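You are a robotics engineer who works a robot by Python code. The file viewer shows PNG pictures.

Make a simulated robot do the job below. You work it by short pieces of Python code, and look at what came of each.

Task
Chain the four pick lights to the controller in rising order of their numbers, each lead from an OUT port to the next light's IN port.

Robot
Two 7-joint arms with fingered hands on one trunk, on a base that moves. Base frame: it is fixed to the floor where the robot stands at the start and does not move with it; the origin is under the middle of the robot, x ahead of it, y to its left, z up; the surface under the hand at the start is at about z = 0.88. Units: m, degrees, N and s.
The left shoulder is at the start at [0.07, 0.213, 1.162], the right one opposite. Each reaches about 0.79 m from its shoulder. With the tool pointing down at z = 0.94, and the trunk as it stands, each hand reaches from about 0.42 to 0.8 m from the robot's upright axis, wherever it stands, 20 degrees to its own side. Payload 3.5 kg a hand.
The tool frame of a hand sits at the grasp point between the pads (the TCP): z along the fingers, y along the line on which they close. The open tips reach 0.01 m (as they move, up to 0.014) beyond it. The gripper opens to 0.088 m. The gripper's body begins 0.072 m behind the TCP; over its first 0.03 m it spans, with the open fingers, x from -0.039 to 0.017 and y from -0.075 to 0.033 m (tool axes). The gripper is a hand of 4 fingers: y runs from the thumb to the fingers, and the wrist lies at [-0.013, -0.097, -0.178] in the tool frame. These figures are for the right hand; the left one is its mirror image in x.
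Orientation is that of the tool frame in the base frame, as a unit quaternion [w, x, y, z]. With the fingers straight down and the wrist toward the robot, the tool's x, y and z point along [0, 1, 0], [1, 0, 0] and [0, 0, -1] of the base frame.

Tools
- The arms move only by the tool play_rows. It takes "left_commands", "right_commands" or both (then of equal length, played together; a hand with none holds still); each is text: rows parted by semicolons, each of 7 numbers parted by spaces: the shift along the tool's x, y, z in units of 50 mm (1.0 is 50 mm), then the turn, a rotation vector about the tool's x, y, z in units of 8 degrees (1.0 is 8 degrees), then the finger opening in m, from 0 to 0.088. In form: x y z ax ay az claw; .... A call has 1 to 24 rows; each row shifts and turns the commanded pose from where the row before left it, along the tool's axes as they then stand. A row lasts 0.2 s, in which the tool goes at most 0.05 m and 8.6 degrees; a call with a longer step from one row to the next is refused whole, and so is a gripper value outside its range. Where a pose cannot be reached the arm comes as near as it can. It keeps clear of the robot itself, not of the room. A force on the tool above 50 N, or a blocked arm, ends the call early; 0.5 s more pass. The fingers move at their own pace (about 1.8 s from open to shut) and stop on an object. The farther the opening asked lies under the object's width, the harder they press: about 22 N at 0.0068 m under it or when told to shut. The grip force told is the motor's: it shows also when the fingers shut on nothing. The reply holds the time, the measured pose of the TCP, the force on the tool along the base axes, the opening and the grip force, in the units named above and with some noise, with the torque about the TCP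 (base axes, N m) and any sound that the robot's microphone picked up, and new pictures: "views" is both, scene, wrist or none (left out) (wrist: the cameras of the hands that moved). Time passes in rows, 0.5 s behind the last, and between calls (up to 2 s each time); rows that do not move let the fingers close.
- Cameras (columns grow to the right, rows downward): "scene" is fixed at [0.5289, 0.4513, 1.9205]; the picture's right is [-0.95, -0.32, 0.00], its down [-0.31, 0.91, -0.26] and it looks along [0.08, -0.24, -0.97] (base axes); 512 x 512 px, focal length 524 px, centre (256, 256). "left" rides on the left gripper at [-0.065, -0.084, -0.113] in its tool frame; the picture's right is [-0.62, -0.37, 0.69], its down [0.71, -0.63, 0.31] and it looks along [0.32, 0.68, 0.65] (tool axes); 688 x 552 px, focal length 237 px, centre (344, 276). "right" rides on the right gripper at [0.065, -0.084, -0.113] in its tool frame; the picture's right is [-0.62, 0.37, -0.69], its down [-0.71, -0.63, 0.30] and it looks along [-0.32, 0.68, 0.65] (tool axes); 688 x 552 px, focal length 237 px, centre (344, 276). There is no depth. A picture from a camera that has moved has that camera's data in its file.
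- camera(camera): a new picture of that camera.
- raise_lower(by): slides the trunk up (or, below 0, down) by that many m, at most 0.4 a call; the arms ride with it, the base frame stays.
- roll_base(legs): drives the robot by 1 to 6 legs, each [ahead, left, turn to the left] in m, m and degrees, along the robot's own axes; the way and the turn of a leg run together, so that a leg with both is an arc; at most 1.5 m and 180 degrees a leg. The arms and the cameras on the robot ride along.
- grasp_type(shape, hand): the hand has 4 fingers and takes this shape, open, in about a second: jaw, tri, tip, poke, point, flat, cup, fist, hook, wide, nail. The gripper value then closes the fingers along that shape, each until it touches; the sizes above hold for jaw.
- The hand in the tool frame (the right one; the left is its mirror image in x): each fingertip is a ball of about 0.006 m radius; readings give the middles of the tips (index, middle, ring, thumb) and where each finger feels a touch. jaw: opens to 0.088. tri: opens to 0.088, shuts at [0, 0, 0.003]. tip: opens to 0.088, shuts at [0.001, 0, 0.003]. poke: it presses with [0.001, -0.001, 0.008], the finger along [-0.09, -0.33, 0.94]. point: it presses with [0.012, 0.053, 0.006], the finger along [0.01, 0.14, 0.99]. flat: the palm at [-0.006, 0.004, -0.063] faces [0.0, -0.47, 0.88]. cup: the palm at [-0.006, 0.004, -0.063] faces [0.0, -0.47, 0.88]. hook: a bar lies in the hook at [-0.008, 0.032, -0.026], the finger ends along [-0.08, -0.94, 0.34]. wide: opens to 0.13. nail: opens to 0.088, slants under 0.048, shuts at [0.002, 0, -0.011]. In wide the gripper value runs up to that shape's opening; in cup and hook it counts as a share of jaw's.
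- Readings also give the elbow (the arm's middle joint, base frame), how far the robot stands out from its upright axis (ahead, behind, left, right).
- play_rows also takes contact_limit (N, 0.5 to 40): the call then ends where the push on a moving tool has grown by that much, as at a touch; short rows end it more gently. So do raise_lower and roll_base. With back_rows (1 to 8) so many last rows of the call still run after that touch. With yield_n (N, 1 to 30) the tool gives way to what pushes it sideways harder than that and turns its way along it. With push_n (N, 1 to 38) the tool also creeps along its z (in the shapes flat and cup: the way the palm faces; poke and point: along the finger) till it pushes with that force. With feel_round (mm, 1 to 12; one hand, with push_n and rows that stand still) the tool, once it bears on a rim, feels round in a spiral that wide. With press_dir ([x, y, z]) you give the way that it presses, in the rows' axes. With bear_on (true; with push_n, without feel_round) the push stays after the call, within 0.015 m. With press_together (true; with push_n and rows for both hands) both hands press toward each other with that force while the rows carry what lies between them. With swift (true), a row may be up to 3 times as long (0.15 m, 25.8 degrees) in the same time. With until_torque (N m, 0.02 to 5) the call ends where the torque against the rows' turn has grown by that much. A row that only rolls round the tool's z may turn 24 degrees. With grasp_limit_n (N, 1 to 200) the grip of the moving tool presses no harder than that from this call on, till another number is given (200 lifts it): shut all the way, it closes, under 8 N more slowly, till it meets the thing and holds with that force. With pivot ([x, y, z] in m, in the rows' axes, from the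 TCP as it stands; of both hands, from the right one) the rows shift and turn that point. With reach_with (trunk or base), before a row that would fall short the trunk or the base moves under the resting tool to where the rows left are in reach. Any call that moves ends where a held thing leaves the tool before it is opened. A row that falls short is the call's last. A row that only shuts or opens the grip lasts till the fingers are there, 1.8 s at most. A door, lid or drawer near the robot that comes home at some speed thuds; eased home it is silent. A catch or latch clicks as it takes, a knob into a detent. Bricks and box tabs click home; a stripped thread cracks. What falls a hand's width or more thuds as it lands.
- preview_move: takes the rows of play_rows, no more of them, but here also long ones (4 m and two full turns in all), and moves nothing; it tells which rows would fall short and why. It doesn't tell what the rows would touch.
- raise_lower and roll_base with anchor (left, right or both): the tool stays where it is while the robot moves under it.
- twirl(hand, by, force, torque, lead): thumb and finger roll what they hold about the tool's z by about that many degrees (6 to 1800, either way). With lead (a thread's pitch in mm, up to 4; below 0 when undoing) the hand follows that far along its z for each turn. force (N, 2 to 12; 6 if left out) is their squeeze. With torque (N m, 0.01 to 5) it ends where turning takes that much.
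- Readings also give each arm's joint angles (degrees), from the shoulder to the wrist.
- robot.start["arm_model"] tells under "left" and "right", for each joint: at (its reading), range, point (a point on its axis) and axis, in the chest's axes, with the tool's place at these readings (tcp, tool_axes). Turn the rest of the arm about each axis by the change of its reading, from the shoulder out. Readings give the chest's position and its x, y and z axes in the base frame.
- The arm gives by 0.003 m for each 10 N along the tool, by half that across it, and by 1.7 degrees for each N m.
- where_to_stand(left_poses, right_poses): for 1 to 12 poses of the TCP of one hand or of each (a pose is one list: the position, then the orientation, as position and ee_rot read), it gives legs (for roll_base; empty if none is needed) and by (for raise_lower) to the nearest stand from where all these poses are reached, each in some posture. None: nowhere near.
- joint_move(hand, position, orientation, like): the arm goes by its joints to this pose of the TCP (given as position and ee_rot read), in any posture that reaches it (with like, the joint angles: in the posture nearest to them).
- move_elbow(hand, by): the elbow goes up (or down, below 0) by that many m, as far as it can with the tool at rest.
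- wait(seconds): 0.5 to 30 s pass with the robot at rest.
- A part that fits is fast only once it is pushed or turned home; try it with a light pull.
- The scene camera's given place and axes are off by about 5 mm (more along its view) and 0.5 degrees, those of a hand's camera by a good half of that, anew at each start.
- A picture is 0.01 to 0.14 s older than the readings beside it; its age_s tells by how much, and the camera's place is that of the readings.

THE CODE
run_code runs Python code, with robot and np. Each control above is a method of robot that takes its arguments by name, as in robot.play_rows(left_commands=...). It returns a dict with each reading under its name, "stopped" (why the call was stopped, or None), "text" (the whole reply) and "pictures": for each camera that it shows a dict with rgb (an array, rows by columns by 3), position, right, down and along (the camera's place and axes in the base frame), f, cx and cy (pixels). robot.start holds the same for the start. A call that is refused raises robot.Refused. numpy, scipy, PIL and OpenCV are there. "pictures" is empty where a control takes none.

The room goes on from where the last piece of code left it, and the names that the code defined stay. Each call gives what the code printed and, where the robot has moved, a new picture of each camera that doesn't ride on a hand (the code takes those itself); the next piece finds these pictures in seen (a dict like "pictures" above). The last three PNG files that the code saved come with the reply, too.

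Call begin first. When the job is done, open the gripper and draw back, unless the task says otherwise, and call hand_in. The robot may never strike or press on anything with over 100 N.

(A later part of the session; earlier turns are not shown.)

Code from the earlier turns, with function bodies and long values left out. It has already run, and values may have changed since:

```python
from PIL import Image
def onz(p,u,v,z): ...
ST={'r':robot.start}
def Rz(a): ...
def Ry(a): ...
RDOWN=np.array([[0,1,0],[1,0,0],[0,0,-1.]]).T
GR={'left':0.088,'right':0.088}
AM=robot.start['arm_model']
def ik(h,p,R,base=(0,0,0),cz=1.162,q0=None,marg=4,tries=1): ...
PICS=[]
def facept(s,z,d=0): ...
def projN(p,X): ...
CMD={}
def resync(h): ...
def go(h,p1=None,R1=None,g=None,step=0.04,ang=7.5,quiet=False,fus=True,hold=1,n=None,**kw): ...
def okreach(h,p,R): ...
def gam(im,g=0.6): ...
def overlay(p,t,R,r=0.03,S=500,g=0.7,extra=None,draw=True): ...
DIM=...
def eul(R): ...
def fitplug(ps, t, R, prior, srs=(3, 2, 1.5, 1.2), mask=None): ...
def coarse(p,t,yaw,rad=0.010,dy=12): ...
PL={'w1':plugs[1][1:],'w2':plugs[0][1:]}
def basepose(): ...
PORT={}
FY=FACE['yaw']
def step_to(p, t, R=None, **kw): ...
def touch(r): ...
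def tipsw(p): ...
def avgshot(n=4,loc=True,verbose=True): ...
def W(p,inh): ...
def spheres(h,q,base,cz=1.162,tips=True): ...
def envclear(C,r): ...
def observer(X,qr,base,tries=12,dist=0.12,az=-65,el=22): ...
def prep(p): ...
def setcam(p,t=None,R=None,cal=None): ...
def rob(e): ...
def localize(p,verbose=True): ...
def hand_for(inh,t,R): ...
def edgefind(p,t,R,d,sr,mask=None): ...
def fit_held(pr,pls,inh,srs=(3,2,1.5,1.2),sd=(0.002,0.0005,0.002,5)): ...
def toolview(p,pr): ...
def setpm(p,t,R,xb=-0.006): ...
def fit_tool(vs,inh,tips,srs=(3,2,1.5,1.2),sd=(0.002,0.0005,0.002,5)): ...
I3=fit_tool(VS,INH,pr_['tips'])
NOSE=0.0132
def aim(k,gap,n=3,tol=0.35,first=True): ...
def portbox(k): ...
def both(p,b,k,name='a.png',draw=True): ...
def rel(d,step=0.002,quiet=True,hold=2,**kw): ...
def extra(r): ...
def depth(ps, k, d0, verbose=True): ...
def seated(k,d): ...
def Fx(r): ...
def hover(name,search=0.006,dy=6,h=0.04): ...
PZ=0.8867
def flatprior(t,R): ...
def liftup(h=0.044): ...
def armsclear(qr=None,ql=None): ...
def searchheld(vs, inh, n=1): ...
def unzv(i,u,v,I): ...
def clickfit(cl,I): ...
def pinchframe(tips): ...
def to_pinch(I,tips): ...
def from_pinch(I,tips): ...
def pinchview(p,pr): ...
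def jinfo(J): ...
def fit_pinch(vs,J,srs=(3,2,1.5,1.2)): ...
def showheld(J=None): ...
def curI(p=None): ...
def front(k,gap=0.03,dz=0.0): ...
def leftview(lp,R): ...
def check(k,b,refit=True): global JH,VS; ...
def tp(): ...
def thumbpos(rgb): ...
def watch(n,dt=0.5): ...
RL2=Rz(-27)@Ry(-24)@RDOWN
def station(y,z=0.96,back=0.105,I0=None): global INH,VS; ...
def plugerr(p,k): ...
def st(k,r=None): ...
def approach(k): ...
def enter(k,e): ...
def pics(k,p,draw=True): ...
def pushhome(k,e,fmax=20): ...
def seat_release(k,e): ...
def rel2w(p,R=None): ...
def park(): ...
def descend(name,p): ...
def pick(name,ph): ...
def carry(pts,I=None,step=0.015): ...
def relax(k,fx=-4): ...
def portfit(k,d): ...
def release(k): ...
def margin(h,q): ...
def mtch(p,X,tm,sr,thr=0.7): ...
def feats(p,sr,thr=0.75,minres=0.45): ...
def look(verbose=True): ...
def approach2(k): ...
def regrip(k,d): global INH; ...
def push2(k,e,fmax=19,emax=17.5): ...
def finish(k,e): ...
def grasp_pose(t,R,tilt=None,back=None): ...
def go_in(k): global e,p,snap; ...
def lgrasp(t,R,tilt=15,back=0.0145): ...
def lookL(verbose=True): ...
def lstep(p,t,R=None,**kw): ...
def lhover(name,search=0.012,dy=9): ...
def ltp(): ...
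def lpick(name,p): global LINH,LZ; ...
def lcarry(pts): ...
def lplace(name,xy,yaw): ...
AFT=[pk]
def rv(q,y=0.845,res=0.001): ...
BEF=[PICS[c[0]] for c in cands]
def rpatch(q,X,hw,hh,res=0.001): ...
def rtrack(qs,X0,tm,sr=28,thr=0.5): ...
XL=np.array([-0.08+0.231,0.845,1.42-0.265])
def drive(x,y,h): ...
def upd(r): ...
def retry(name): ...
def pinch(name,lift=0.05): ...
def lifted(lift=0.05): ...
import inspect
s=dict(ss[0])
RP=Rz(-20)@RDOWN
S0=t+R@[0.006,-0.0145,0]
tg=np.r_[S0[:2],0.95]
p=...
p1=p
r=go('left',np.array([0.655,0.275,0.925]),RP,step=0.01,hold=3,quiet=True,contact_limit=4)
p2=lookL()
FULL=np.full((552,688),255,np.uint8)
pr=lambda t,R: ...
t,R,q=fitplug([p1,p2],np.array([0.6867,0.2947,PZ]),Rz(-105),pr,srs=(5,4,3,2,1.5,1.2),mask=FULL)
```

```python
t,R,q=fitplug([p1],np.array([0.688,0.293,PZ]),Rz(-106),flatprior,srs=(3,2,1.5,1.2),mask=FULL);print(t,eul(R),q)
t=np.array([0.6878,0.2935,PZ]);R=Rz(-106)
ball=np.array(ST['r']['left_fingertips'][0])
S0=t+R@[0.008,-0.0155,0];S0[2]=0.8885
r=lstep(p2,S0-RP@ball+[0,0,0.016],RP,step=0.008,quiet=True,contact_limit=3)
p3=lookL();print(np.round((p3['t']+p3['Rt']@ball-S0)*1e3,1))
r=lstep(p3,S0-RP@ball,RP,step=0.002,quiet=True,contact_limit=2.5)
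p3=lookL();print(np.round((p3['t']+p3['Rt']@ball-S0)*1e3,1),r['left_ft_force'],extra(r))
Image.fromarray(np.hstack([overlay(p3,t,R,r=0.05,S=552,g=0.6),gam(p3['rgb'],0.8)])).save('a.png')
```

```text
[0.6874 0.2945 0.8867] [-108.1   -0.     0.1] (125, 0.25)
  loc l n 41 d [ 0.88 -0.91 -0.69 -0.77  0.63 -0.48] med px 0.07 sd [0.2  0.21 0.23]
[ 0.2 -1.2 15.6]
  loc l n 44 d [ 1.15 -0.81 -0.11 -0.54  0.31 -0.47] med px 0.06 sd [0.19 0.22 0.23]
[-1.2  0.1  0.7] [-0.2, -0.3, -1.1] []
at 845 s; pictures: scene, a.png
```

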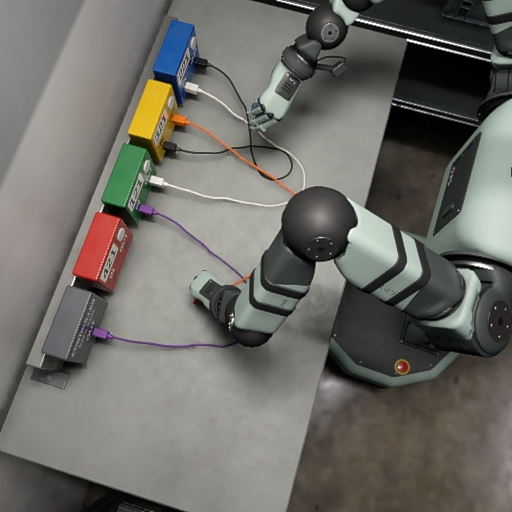

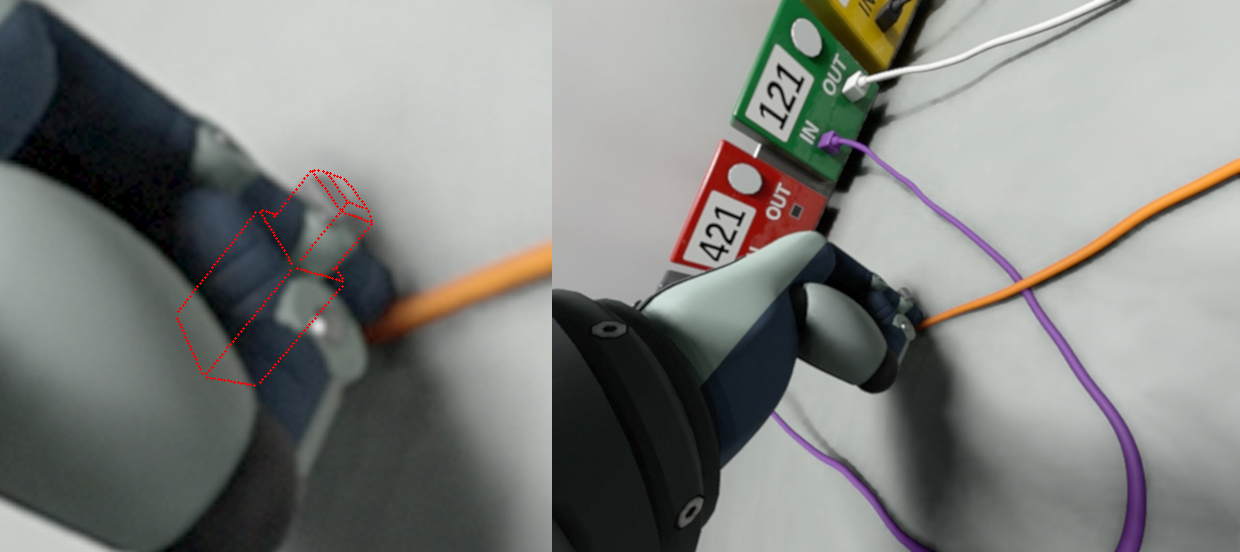

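```python
C=t-R@[0.021,0,0];C[2]=S0[2]
c0=CMD['left'][0].copy();b0=p3['t']+p3['Rt']@ball
for a in (15,30,45,60,75,88):
    v=Rz(a)@(S0-C)*(0.94);q=C+v;q[2]=b0[2]
    r=go('left',c0+(q-b0),CMD['left'][1],step=0.003,fus=False,quiet=True,hold=0,contact_limit=3)
    print(a,r['left_position'],r['left_ft_force'])
    if r['stopped']: break
c=CMD['left'];r=go('left',c[0]+Rz(a)@R@[0,-0.004,0.004],c[1],step=0.003,fus=False,quiet=True)
c=CMD['left'];r=go('left',c[0]+[-0.005,0.02,0.07],c[1],step=0.012,fus=False,quiet=True,hold=2)
p=lookL();t2,R2=coarse(p,np.r_[(C+Rz(a)@(t-C))[:2],PZ],-25,0.014,30);t2,R2,q=fitplug([p],t2,R2,flatprior,mask=FULL);print(t2,eul(R2),q)
Image.fromarray(np.hstack([overlay(p,t2,R2,r=0.05,S=552,g=0.6),gam(p['rgb'],0.8)])).save('a.png')
```

```text
15 [0.6774, 0.2899, 0.8919] [-0.3, -0.1, 0.6]
30 [0.6838, 0.2884, 0.8923] [0.4, 0.1, -0.1]
45 [0.692, 0.2876, 0.891] [-0.3, 0.7, -0.4]
60 [0.7007, 0.2873, 0.8913] [0.3, 0.2, 0.4]
75 [0.7073, 0.2909, 0.8921] [-0.4, -0.7, -0.9]
88 [0.7136, 0.2949, 0.8909] [-0.3, -0.3, -0.2]
  loc l n 36 d [ 0.86 -1.28 -0.73 -0.27  0.31  0.22] med px 0.06 sd [0.28 0.14 0.23]
[0.7188 0.3078 0.8867] [-47.1  -0.1   0.4] (144, 0.28)
at 855 s; pictures: scene, a.png
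```

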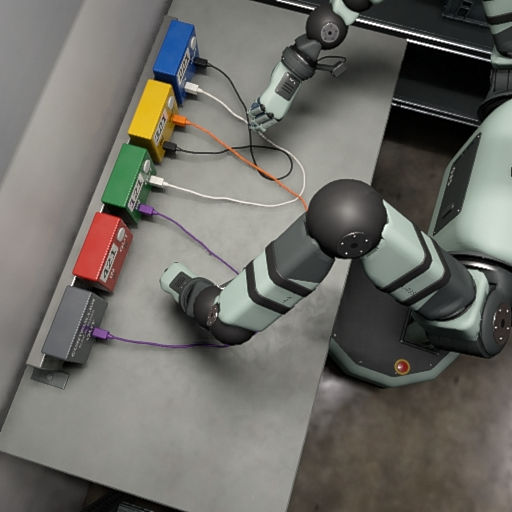

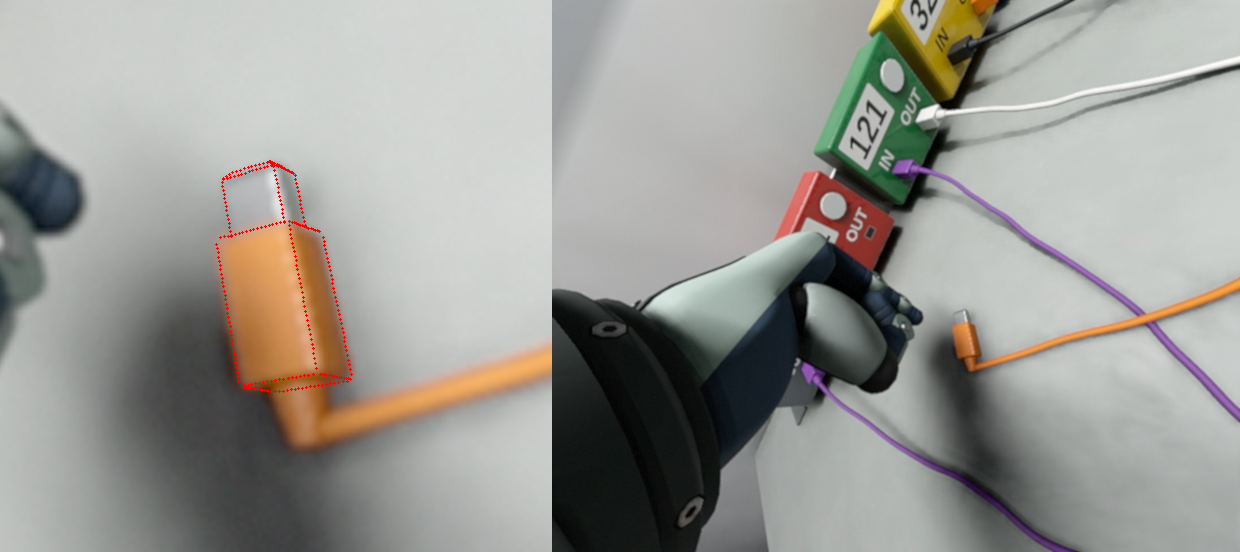

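```python
t,R=t2,R2;PL['o1']=(t,R)
S0=t+R@[0.006,-0.016,0];S0[2]=0.8888
r=lstep(p,S0-RP@ball+[0,0,0.016],RP,step=0.012,quiet=True,contact_limit=3)
p3=lookL(False);print(np.round((p3['t']+p3['Rt']@ball-S0)*1e3,1))
r=lstep(p3,S0-RP@ball,RP,step=0.002,quiet=True,contact_limit=2.5)
p3=lookL(False);print(np.round((p3['t']+p3['Rt']@ball-S0)*1e3,1),r['left_ft_force'],extra(r))
C=t-R@[0.024,0,0];C[2]=S0[2]
c0=CMD['left'][0].copy();b0=p3['t']+p3['Rt']@ball
for a in (15,30,45,58):
    v=Rz(a)@(S0-C)*(0.96);q=C+v;q[2]=b0[2]
    r=go('left',c0+(q-b0),CMD['left'][1],step=0.003,fus=False,quiet=True,hold=0,contact_limit=3)
    if r['stopped']: break
c=CMD['left'];r=go('left',c[0]+Rz(a)@R@[0,-0.004,0.004],c[1],step=0.003,fus=False,quiet=True)
c=CMD['left'];r=go('left',c[0]+[-0.015,0.025,0.07],c[1],step=0.012,fus=False,quiet=True,hold=2)
p=lookL();t2,R2=coarse(p,np.r_[(C+Rz(a-15)@(t-C))[:2],PZ],-10,0.014,30);t2,R2,q=fitplug([p],t2,R2,flatprior,mask=FULL);print(t2,eul(R2),q)
Image.fromarray(np.hstack([overlay(p,t2,R2,r=0.05,S=552,g=0.6),gam(p['rgb'],0.8)])).save('a.png')
```

```text
[ 1.  -1.1 14.3]
[0.7 1.4 1.3] [-0.1, -0.3, 0.0] []
  loc l n 35 d [ 0.61 -1.05 -0.44  0.06  0.17  0.35] med px 0.05 sd [0.25 0.15 0.21]
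[0.7281 0.3304 0.8867] [-6.5 -0.   0.3] (129, 0.15)
at 867 s; pictures: scene, a.png
```

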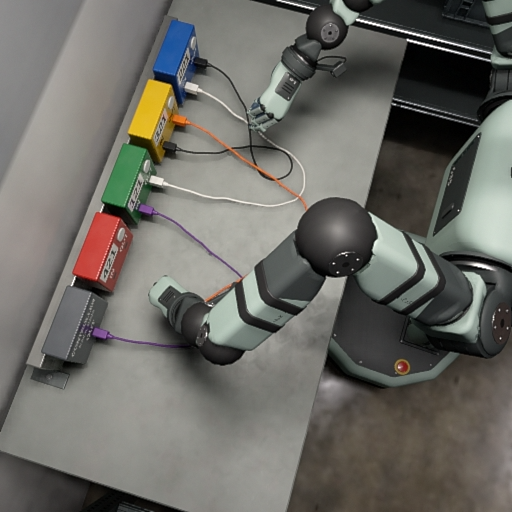

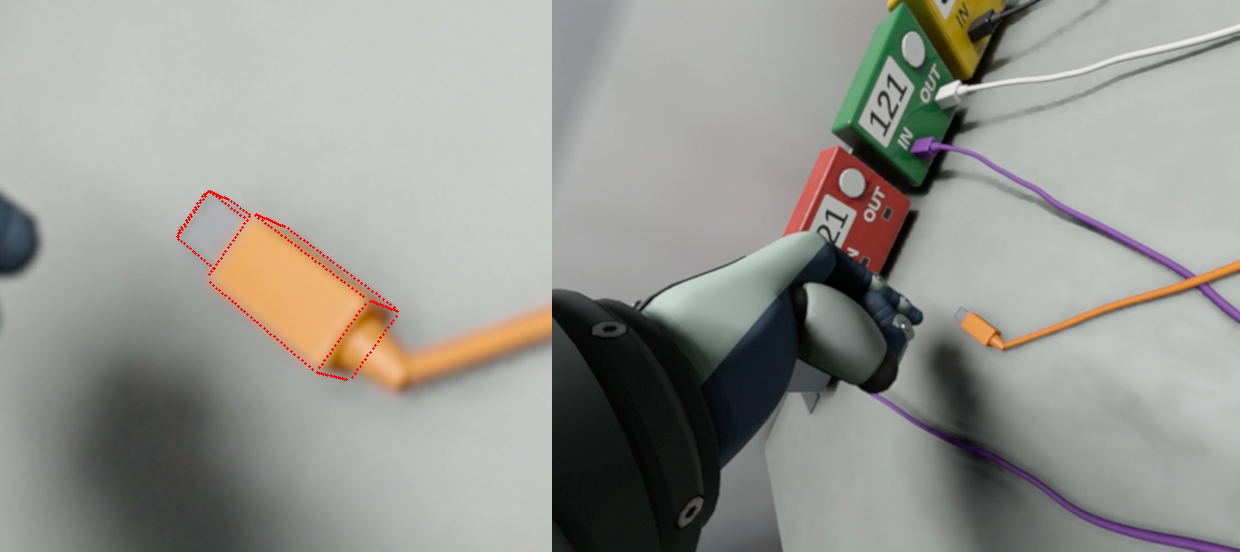

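```python
PL['o1']=(t2,R2)
c=CMD['left'];go('left',c[0]+[-0.03,0,0.06],quiet=True,step=0.02)
r=upd(robot.grasp_type(shape='fist',hand='left'));resync('left')
pos,R=rel2w([0.40,0.29,1.10],Rz(-20)@Ry(-5)@RDOWN)
if okreach('left',pos,R): r=go('left',pos,R,step=0.03)
print(r['stands out'],r['left_elbow'],r['left_fingertips'])
tg,Rg=grasp_pose(*PL['o1'])
for b in [(0.185,0.2,15),(0.17,0.25,10),(0.17,0.25,15),(0.18,0.22,20)]:
    print(b,ik('right',tg,Rg,b),ik('right',*hand_for(I3,PORT['421I'],Rz(FY)),b),ik('right',*hand_for(I3,facept(0.333,0.965,-0.105),Rz(FY+32)),b),ik('left',facept(0.333,0.965,-0.105)+[0.035,0.125,0.012],RL2,b))
    C_,r_,_,_=spheres('left',ST['r']['left_joint angles'],b);print('   ymax',(C_[:,1]+r_).max())
print(AM['right']['range'])
```

```text
l t=871.2 p [0.5995 0.3271 1.0973] F [0.7, 0.4, 0.5] T [0.02, 0.0, 0.04] gap 0.0804 gf 0.0  
   err mm [ 0.3 -0.7 -2.7] deg 0.4 J [163.4, -11.0, -53.9, 132.6, -60.1, -11.7, -37.1] cz 1.1616
    ["left joints allow a turn about the tool's z of: [150.0, -10.0]"]
[0.512, 0.265, 0.401, 0.293] [0.3641, 0.2176, 1.4396] [[-0.0046, -0.0039, -0.0491], [0.0084, -0.0062, -0.0477], [0.0215, -0.009, -0.0534], [-0.0165, 0.015, -0.0158]]
(0.185, 0.2, 15) (np.float64(0.0), array([126., -13.,  18., 108.,  -2.,  33., -64.])) (np.float64(0.0), array([117.,  -1.,  10.,  77., -22.,   4., -81.])) (np.float64(0.0), array([ 125.,    5.,    6.,   90.,  -45.,  -13., -106.])) (np.float64(0.0), array([120.,  -7., -19.,  80., -52.,  17., -23.]))
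   ymax 0.6598725309218729
(0.17, 0.25, 10) (np.float64(0.0), array([125., -11.,  15., 107., -10.,  31., -74.])) (np.float64(0.0), array([114.,  -0.,  10.,  71., -26.,  -1., -84.])) (np.float64(0.0), array([ 122.,    7.,    6.,   84.,  -47.,  -20., -107.])) (np.float64(0.0), array([123., -10., -19.,  86., -48.,  21., -20.]))
   ymax 0.6956080351635132
(0.17, 0.25, 15) (np.float64(0.0), array([126.,  -6.,  12., 112., -11.,  34., -74.])) (np.float64(0.0), array([117.,   5.,   7.,  78., -27.,   2., -86.])) (np.float64(0.0), array([ 125.,   12.,    2.,   90.,  -47.,  -18., -110.])) (np.float64(0.0), array([121., -14., -16.,  79., -46.,  19., -17.]))
   ymax 0.709872530921873
(0.18, 0.22, 20) (np.float64(0.0), array([127.,  -7.,  13., 114.,  -6.,  37., -68.])) (np.float64(0.0), array([120.,   6.,   5.,  84., -25.,   7., -85.])) (np.float64(0.0), array([ 128.,   13.,   -0.,   97.,  -46.,  -13., -110.])) (np.float64(0.0), array([118., -14., -15.,  74., -48.,  16., -17.]))
   ymax 0.6910937552702816
[[-66.0, 170.0], [-23.0, 147.0], [-147.0, 147.0], [2.0, 144.0], [-84.0, 84.0], [-115.0, 115.0], [-172.0, 172.0]]
at 871 s; pictures: scene
```

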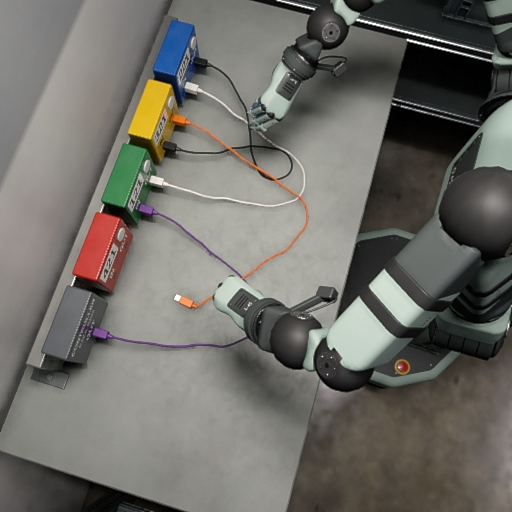

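```python
drive(0.185,0.215,15)
tg,Rg=grasp_pose(*PL['o1'])
print(ST['r']['right_position'],ST['r']['left_position'])
if okreach('right',tg+[-0.01,0,0.10],Rg):
    go('right',tg+[-0.01,0,0.10],Rg,g=0.034,step=0.025,quiet=True)
    ph=hover('o1')
    print(ST['r']['stands out'],ST['r']['right_joint angles'])
```

```text
None [0.1801, 0.2189, 15.4] [0.512, 0.265, 0.402, 0.293] [0.4754, 0.049, 1.4023] []
[0.6765, 0.2913, 1.0383] [0.4943, 0.6077, 1.0986]
  loc r n 24 d [ 0.76 -0.64 -0.03 -0.61  0.1  -0.3 ] med px 0.03 sd [0.3  0.2  0.19]
[0.7294 0.3307 0.8866] [-5.5  0.1  0.2] (122, 0.26) moved [ 1.3  0.3 -0. ]
[0.559, 0.265, 0.402, 0.274] [134.3, -10.3, 16.4, 113.8, -5.8, 30.4, -65.5]
at 881 s; pictures: scene, a.png
```

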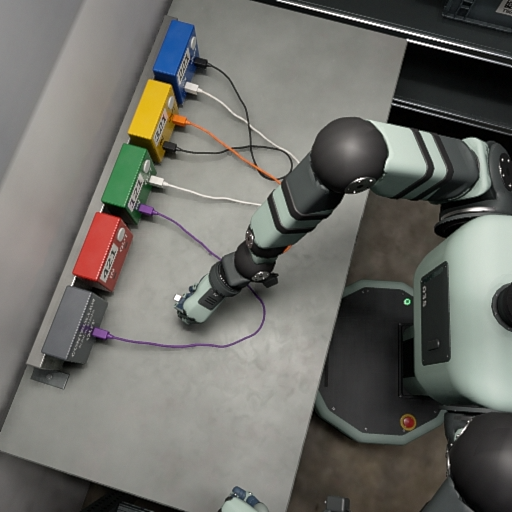

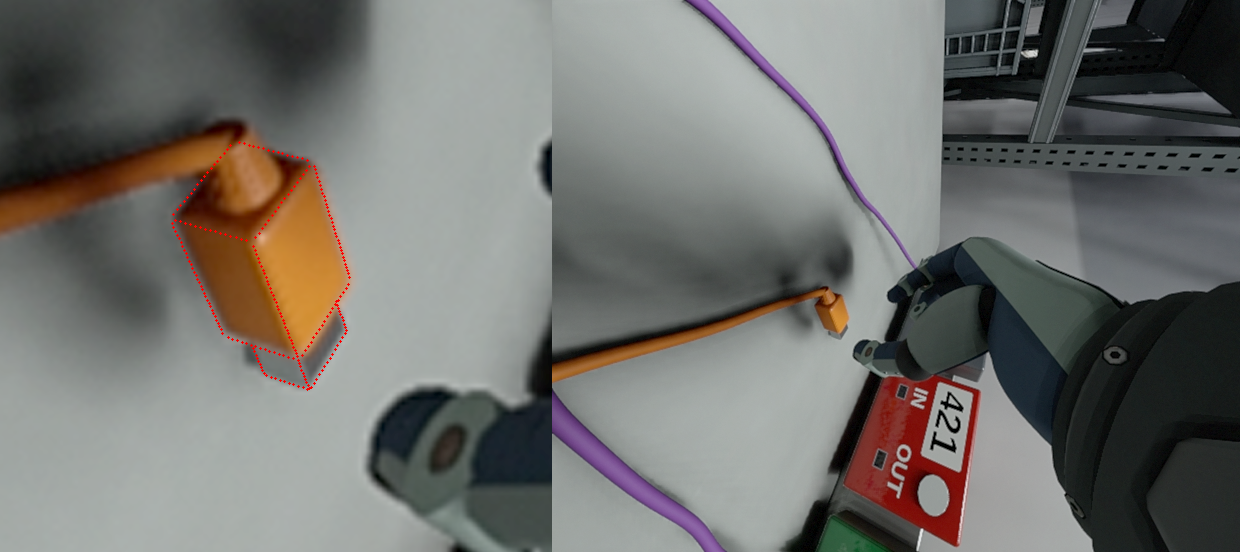

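```python
p6=pick('o1',ph)
print(tp(),ST['r']['right_position'],ST['r']['right_ft_force'])
```

```text
[0.73   0.331  0.8866] [-6.3 -0.1  0.2] (207, 0.29) [-1.9  0.6 16.9] n 26
[-0.  -0.3  5.1] 25
[-0.3  0.3  1.3] None
r t=888.6 p [0.7076 0.3335 0.8897] F [-0.8, -1.3, 0.7] T [-0.02, -0.01, -0.01] gap 0.015 gf 8.1  
   err mm [-0.9  0.8 -0.8] deg 0.3 J [127.1, -11.5, 14.6, 111.1, -6.6, 34.9, -67.2] cz 1.1613
    ['right_touch: [[0.0001, 0.0076, 0.0026], -, -, [0.0, -0.0085, 0.002]]', "right joints allow a turn about the tool's z of: [40.0, -50.0]"]
([[0.4, 11.5, 3.2], [0.1, -11.2, 3.2]], 0.015, 8.1)
r t=891.6 p [0.7076 0.3329 0.9398] F [0.4, -1.0, 0.2] T [0.0, 0.0, -0.05] gap 0.015 gf 7.7  
   err mm [-0.9  0.2 -0.7] deg 0.3 J [136.1, -9.3, 17.0, 114.4, -5.3, 29.2, -65.7] cz 1.1611
    ['right_touch: [[0.0, 0.008, 0.0034], -, -, [0.0003, -0.0081, 0.0032]]', "right joints allow a turn about the tool's z of: [60.0, -50.0]"]
[(-1.0, 2.0), (-1.0, 2.0), (-1.0, 2.0), (-1.0, 2.0)] ([[0.4, 11.5, 3.2], [0.1, -11.2, 3.2]], 0.015, 7.8)
([[0.4, 11.5, 3.2], [0.1, -11.2, 3.2]], 0.015, 7.8) [0.7085, 0.3312, 0.9409] [0.7, 0.7, -0.5]
at 894 s; pictures: scene, a.png, b.png
```

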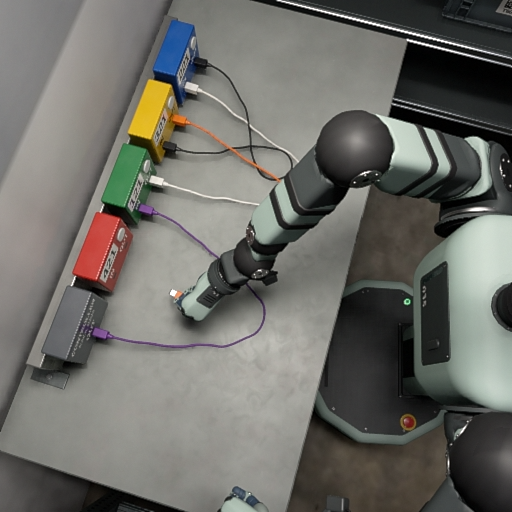

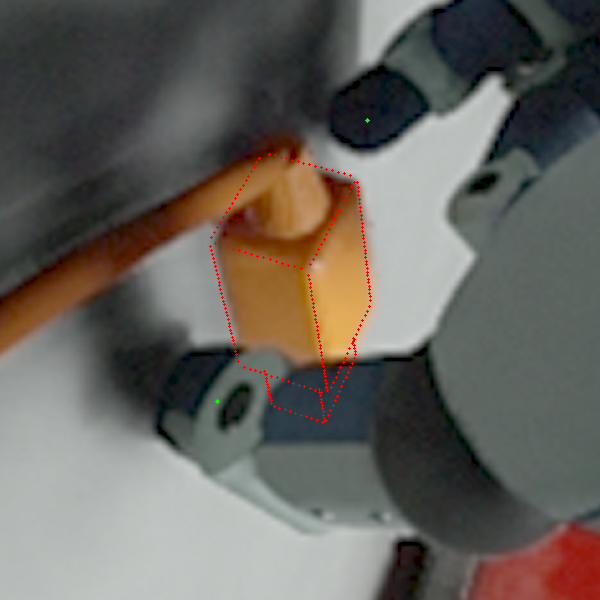

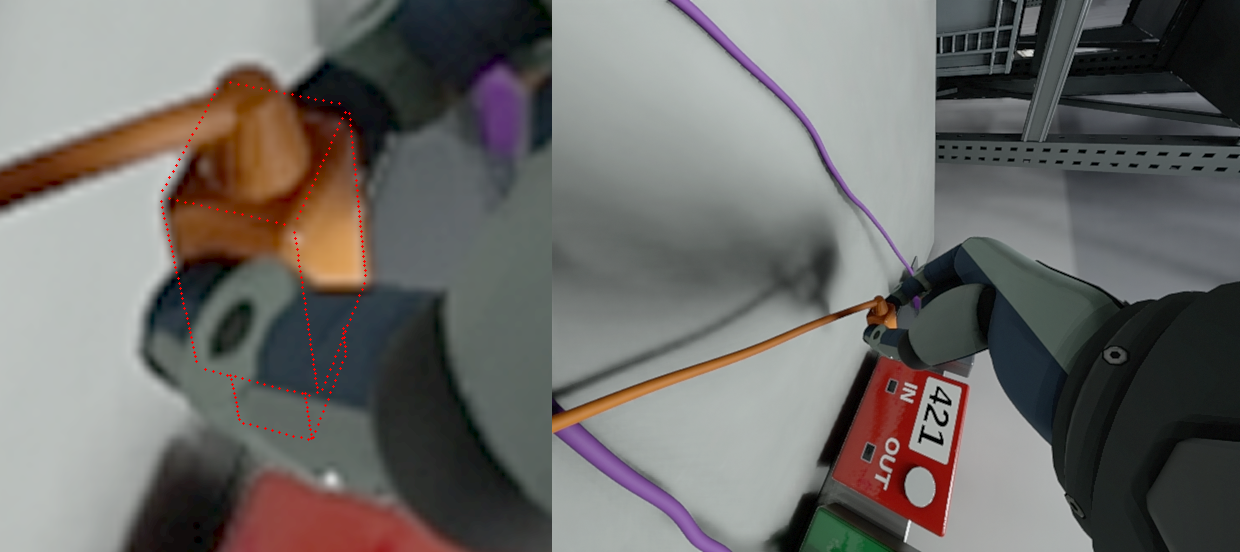

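```python
lp=np.array([0.73,0.51,1.04])
if okreach('left',lp,RL2):
    e,ql=ik('left',lp,RL2,basepose());print(e,ql,armsclear(ql=ql))
    C_,r_,_,_=spheres('left',ql,basepose());print('ymax',(C_[:,1]+r_).max())
    r=go('left',lp,RL2,step=0.025,ang=6)
    print(r['stands out'],r['left_elbow'])
    station(0.333,z=0.96,I0=I3)
```

```text
0.0 [132.  -4. -24.  92. -61.  12. -29.] 0.138
ymax 0.6836860074549653
l t=897.3 p [0.7292 0.5096 1.0395] F [0.1, -0.4, -0.8] T [0.0, 0.01, 0.0] gap 0.0804 gf 0.1  
   err mm [-0.8 -0.4 -0.5] deg 0.2 J [133.3, -4.1, -24.0, 94.3, -60.9, 12.6, -30.3] cz 1.1628
    ['right_touch: [[0.0007, 0.0082, 0.0032], -, -, [0.0001, -0.0085, 0.002]]', "left joints allow a turn about the tool's z of: [60.0, -40.0]"]
[0.633, 0.265, 0.344, 0.273] [0.4163, 0.4965, 1.3423]
  arms clear 0.081 env [0.0262 0.088  0.1495 0.1933 0.8972]
  loc l n 43 d [ 0.71 -2.36  0.31  1.53 -0.74  0.1 ] med px 0.05 sd [0.28 0.09 0.13]
[((-2.0, 0.75), 30, 48), ((-2.0, 0.75), 27, 54), ((-1.25, 1.25), 19, 47)] (-1.25, 1.25) ([[1.5, 10.5, 2.6], [-0.7, -11.9, 1.4]], 0.0134, 8.4)
  search [ 0.2 -1.2 -0.2  2.5  3.3  3.6]
  held: pinch in plug [-18.5  -0.5   0.7] tip vs nominal [-1.51  0.47 -1.69] ypr vs nominal [ 1.3  2.6 -4.3] (241, 0.33)
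at 910 s; pictures: scene, a.png
```

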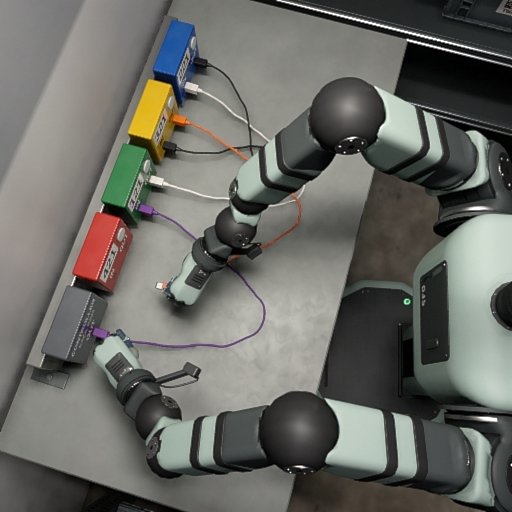

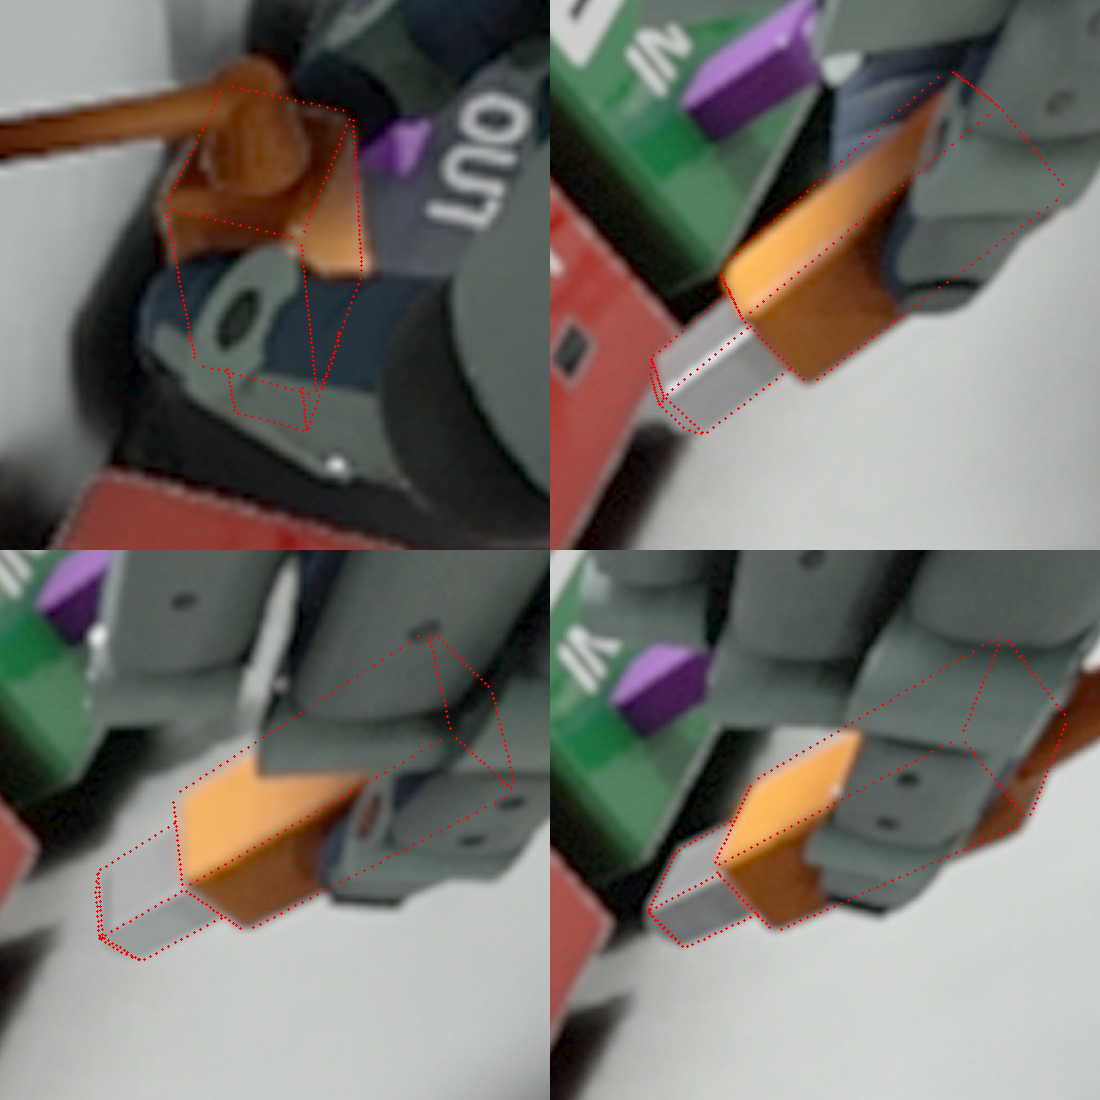

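```python
go_in('421I')
print(ST['r']['right_position'],ST['r']['right_ft_force'],tp())
```

```text
tip [-21.32  -1.26  -0.03] [ 0.1  0.2 -0.1] n 11 F [-0.7  0.4  0.6] thumb (-1.5, 1.25) gf 7.7 []
  tip [-7.06  1.44 -0.41] [ 0.  -0.2  0.1] n 10 F [ 0.6  0.5 -0.1] thumb (-2.0, 0.5) gf 7.4 []
  tip [-4.25  0.16  0.25] [-0.  -0.3  0.1] n 10 F [ 0.5 -0.8 -0.5] thumb (-2.0, 0.5) gf 7.9 []
  tip [ 2.18  0.91 -0.97] [ 0.  -0.2  0.1] n 10 F [-1.3  0.4 -0.1] thumb (-2.0, 0.5) gf 7.6 []
  tip [ 3.33  0.93 -0.23] [ 0.  -0.1  0. ] n 10 F [-4.7 -0.3 -0.7] thumb (-2.5, 0.75) gf 8.1 []
  tip [ 7.78 -0.34  0.78] [ 0.  -0.1  0.1] n 9 F [-4.8 -0.5 -0.7] thumb (0.0, -0.75) gf 21.6 []
  tip [ 9.03  0.5  -0.35] [0.1 0.  0. ] n 9 F [-8.1 -0.5  0.6] thumb (-0.75, -1.25) gf 22.6 []
  RESYNC None
  tip [10.34  0.49  0.35] [0.3 0.2 0. ] n 9 F [-12.9  -1.2   1.1] thumb (-1.25, -2.25) gf 21.6 []
  tip [11.94  0.66 -0.07] [0.5 0.5 0.1] n 9 F [-17.4  -0.    2.1] thumb (-1.75, -2.5) gf 21.9 []
   >> heard: snap 926.8
  tip [16.13 -0.31  0.27] [0.6 0.3 0.1] n 9 F [-17.7   0.9   1.6] thumb (-1.5, -2.5) gf 22.5 ['heard: snap']
snap True
  tip [13.45 -0.67  0.36] [ 0.1 -0.1  0. ] n 8 F [-2.6 -0.7 -1.9] thumb (-0.25, -1.0) gf 21.4 []
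  RESYNC None
seated: front rel face [-0.2  -0.03  0.73] [-0.4 -2.2  0.7] (204, 0.24)
[0.8222, 0.3251, 0.9666] [0.3, 0.4, -0.3] ([[0.3, 24.2, 3.0], [0.5, -24.3, 2.0]], 0.0364, 0.1)
at 936 s; pictures: scene, b.png, a.png
```

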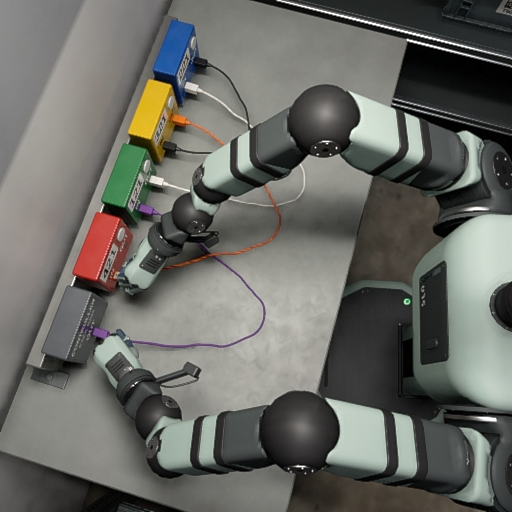

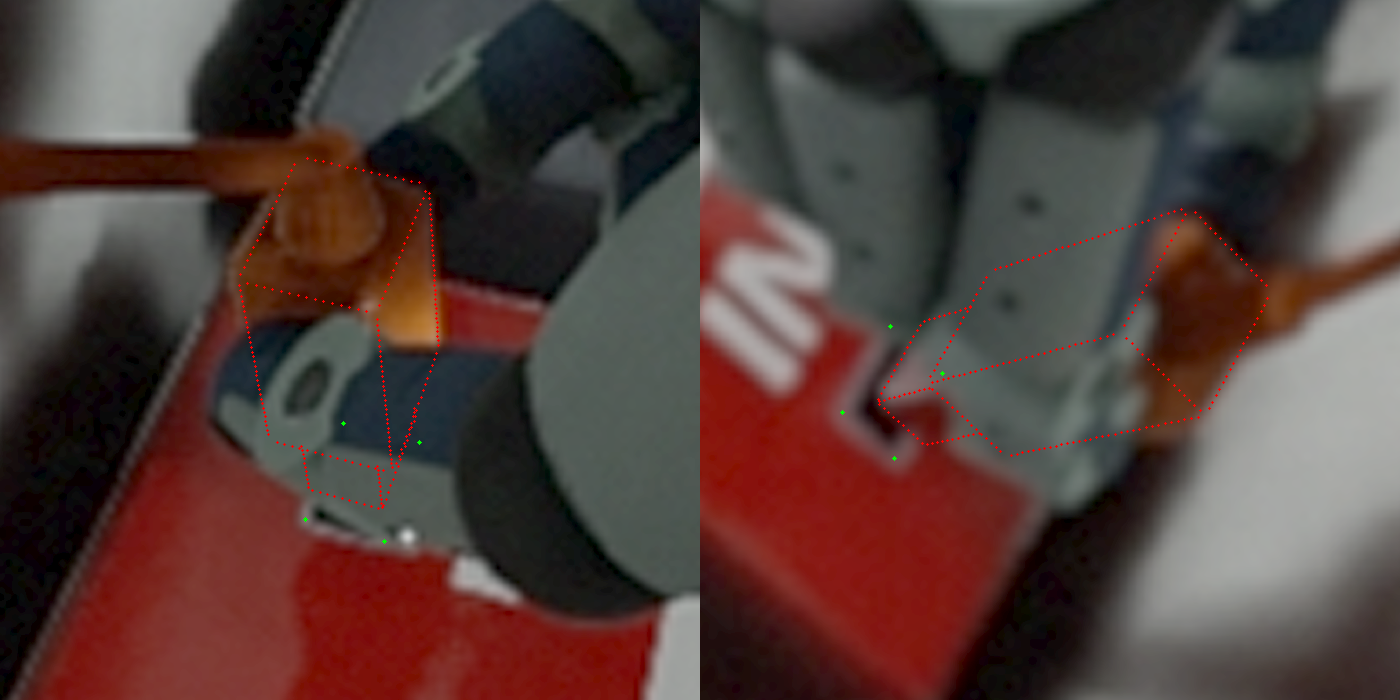

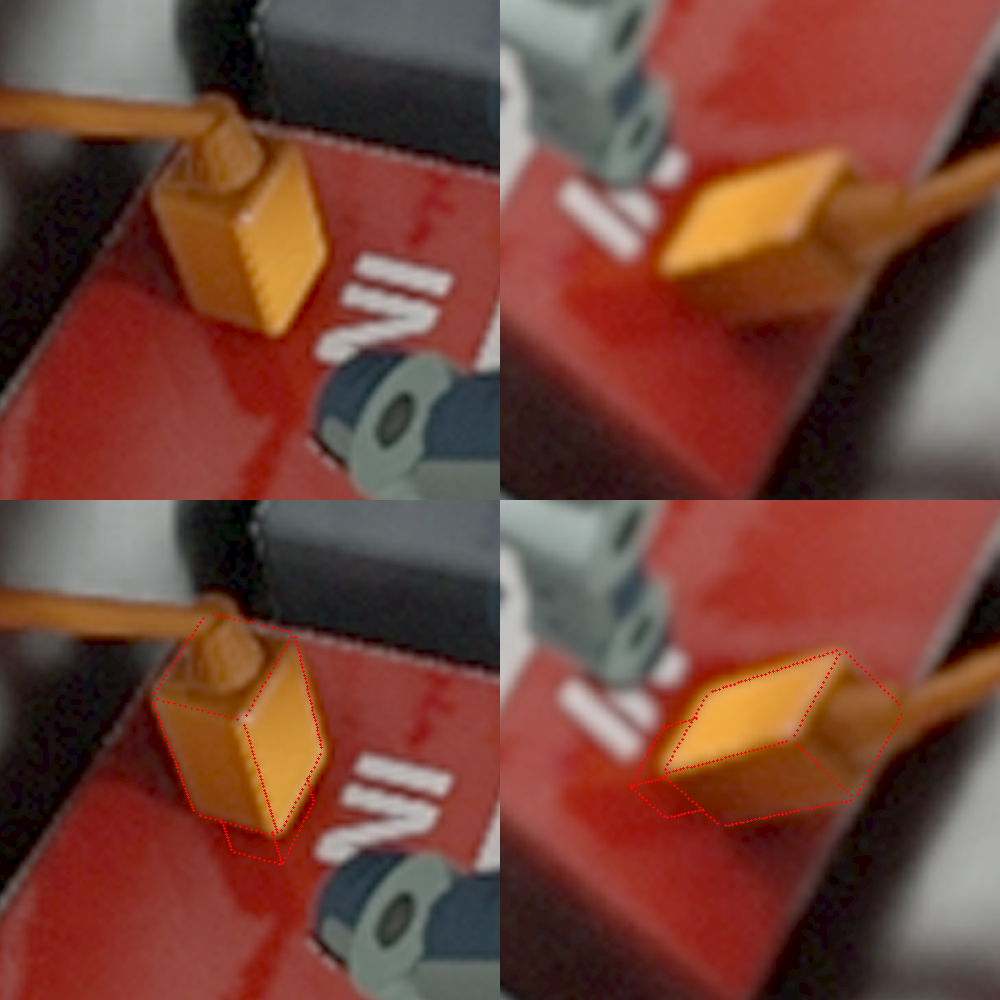

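```python
c=CMD['left'];go('left',c[0]+[-0.04,0.02,0.06],quiet=True,step=0.03)
pos,R=rel2w([0.42,0.26,1.10],Rz(-20)@Ry(-5)@RDOWN)
if okreach('left',pos,R): go('left',pos,R,quiet=True,step=0.03)
c=CMD['right'];go('right',c[0]+[-0.05,0,0.04],step=0.02,quiet=True)
c=CMD['right'];go('right',c[0]+[-0.12,-0.10,0.06],step=0.03,quiet=True)
print(ST['r']['stands out'],ST['r']['left_joint angles'],ST['r']['right_joint angles'],ST['r']['left_position'])
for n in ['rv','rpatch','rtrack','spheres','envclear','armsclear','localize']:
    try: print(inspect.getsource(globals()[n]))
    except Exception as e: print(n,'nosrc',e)
for n in ['BEF','AFT','XL','tmL']:
    v=globals().get(n);print(n,type(v),getattr(v,'shape',None), (len(v) if isinstance(v,(list,tuple,dict)) else ''))
print(XL)
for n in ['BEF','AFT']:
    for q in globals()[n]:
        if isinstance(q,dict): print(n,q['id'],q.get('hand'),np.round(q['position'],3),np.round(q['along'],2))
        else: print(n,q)
```

```text
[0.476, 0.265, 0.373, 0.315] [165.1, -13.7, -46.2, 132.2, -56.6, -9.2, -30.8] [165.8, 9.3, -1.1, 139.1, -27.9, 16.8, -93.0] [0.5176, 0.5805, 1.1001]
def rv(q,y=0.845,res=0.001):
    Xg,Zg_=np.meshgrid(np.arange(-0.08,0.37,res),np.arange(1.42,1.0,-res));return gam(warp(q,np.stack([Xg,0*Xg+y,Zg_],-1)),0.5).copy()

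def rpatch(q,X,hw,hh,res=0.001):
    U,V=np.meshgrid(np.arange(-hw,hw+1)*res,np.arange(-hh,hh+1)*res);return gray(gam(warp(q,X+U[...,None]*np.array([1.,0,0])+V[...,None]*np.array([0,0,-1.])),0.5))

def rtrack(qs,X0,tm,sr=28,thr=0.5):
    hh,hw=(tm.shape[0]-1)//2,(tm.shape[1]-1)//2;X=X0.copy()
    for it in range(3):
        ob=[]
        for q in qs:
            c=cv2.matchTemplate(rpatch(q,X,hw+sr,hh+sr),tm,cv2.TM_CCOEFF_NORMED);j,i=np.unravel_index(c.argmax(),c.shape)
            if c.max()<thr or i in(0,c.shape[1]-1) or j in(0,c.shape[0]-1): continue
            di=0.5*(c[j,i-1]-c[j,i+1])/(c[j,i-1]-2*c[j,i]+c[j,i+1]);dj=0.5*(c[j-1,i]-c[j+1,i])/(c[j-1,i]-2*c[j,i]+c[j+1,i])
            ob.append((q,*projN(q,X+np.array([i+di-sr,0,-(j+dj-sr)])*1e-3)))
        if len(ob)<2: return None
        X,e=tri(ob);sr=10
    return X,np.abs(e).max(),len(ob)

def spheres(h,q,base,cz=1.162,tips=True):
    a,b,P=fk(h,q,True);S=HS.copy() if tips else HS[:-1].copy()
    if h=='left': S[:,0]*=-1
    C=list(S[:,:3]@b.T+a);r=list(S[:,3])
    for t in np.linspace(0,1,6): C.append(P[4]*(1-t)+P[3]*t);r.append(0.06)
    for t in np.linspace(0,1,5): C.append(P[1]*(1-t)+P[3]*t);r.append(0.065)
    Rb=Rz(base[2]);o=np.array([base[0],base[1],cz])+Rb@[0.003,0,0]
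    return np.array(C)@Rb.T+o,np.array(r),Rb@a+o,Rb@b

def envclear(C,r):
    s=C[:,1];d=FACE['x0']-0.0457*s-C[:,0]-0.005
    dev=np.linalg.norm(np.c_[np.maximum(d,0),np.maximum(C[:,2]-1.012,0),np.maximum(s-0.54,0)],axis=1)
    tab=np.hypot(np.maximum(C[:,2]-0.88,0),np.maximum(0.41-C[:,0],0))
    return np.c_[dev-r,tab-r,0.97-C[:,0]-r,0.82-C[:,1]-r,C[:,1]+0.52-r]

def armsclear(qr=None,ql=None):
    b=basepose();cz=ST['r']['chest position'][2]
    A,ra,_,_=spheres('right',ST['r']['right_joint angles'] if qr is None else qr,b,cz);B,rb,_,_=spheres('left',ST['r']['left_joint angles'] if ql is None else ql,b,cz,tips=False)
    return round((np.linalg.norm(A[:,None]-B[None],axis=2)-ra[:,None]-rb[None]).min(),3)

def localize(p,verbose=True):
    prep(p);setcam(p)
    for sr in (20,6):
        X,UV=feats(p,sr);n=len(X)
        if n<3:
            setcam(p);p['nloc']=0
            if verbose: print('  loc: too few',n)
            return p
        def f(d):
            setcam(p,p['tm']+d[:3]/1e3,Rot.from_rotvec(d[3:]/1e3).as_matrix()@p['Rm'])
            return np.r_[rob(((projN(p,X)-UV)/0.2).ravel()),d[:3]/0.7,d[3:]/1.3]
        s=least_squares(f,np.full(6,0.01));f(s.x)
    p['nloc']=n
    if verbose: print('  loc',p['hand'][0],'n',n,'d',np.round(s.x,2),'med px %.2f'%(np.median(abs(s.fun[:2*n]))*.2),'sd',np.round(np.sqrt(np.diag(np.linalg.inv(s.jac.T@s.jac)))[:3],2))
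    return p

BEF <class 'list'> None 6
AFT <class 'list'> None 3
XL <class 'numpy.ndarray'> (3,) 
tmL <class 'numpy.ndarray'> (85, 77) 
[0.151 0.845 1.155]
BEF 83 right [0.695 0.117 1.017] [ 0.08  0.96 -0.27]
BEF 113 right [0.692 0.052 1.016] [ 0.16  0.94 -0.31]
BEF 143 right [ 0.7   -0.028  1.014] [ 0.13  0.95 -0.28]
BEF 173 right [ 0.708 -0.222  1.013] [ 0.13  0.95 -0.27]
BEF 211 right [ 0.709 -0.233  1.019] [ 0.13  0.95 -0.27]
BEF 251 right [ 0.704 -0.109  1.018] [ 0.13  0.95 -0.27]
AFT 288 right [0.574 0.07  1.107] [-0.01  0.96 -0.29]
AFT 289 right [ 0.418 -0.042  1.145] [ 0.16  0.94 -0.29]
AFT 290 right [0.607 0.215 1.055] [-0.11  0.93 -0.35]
at 943 s; pictures: scene
```

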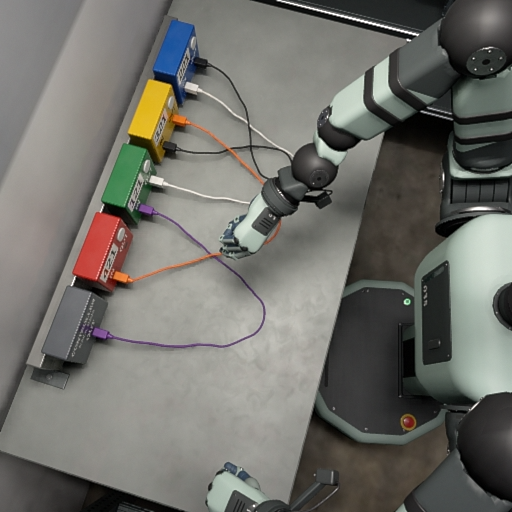

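```python
X0=np.array([0.158,0.835,1.153])
L=[]
for q in PICS:
    if 'hand' not in q: continue
    d=X0-q['position']
    if d@q['along']<0.1: continue
    u,v=projN(q,X0[None])[0]
    if 15<u<673 and 15<v<537: L.append((q['id'],q['hand'][0],np.round(q['position'],2).tolist(),int(u),int(v)))
print(len(L))
for l in L: print(l)
Image.fromarray(np.vstack([np.hstack([rv(q) for q in BEF[:3]]),np.hstack([rv(q) for q in AFT])])).save('a.png')
Image.fromarray(np.hstack([gam(BEF[0]['rgb'],0.55),gam(AFT[2]['rgb'],0.55)])).save('b.png')
```

```text
13
(83, 'r', [0.7, 0.12, 1.02], 502, 67)
(113, 'r', [0.69, 0.05, 1.02], 525, 53)
(143, 'r', [0.7, -0.03, 1.01], 493, 81)
(173, 'r', [0.71, -0.22, 1.01], 478, 114)
(211, 'r', [0.71, -0.23, 1.02], 475, 114)
(251, 'r', [0.7, -0.11, 1.02], 483, 97)
(279, 'l', [0.73, 0.22, 1.02], 75, 514)
(280, 'l', [0.73, 0.22, 1.03], 81, 513)
(288, 'r', [0.57, 0.07, 1.11], 459, 165)
(289, 'r', [0.42, -0.04, 1.15], 443, 173)
(290, 'r', [0.61, 0.21, 1.05], 498, 149)
(301, 'r', [0.71, -0.17, 1.02], 479, 107)
(339, 'r', [0.69, 0.19, 1.01], 522, 16)
at 943 s; pictures: a.png, b.png
```

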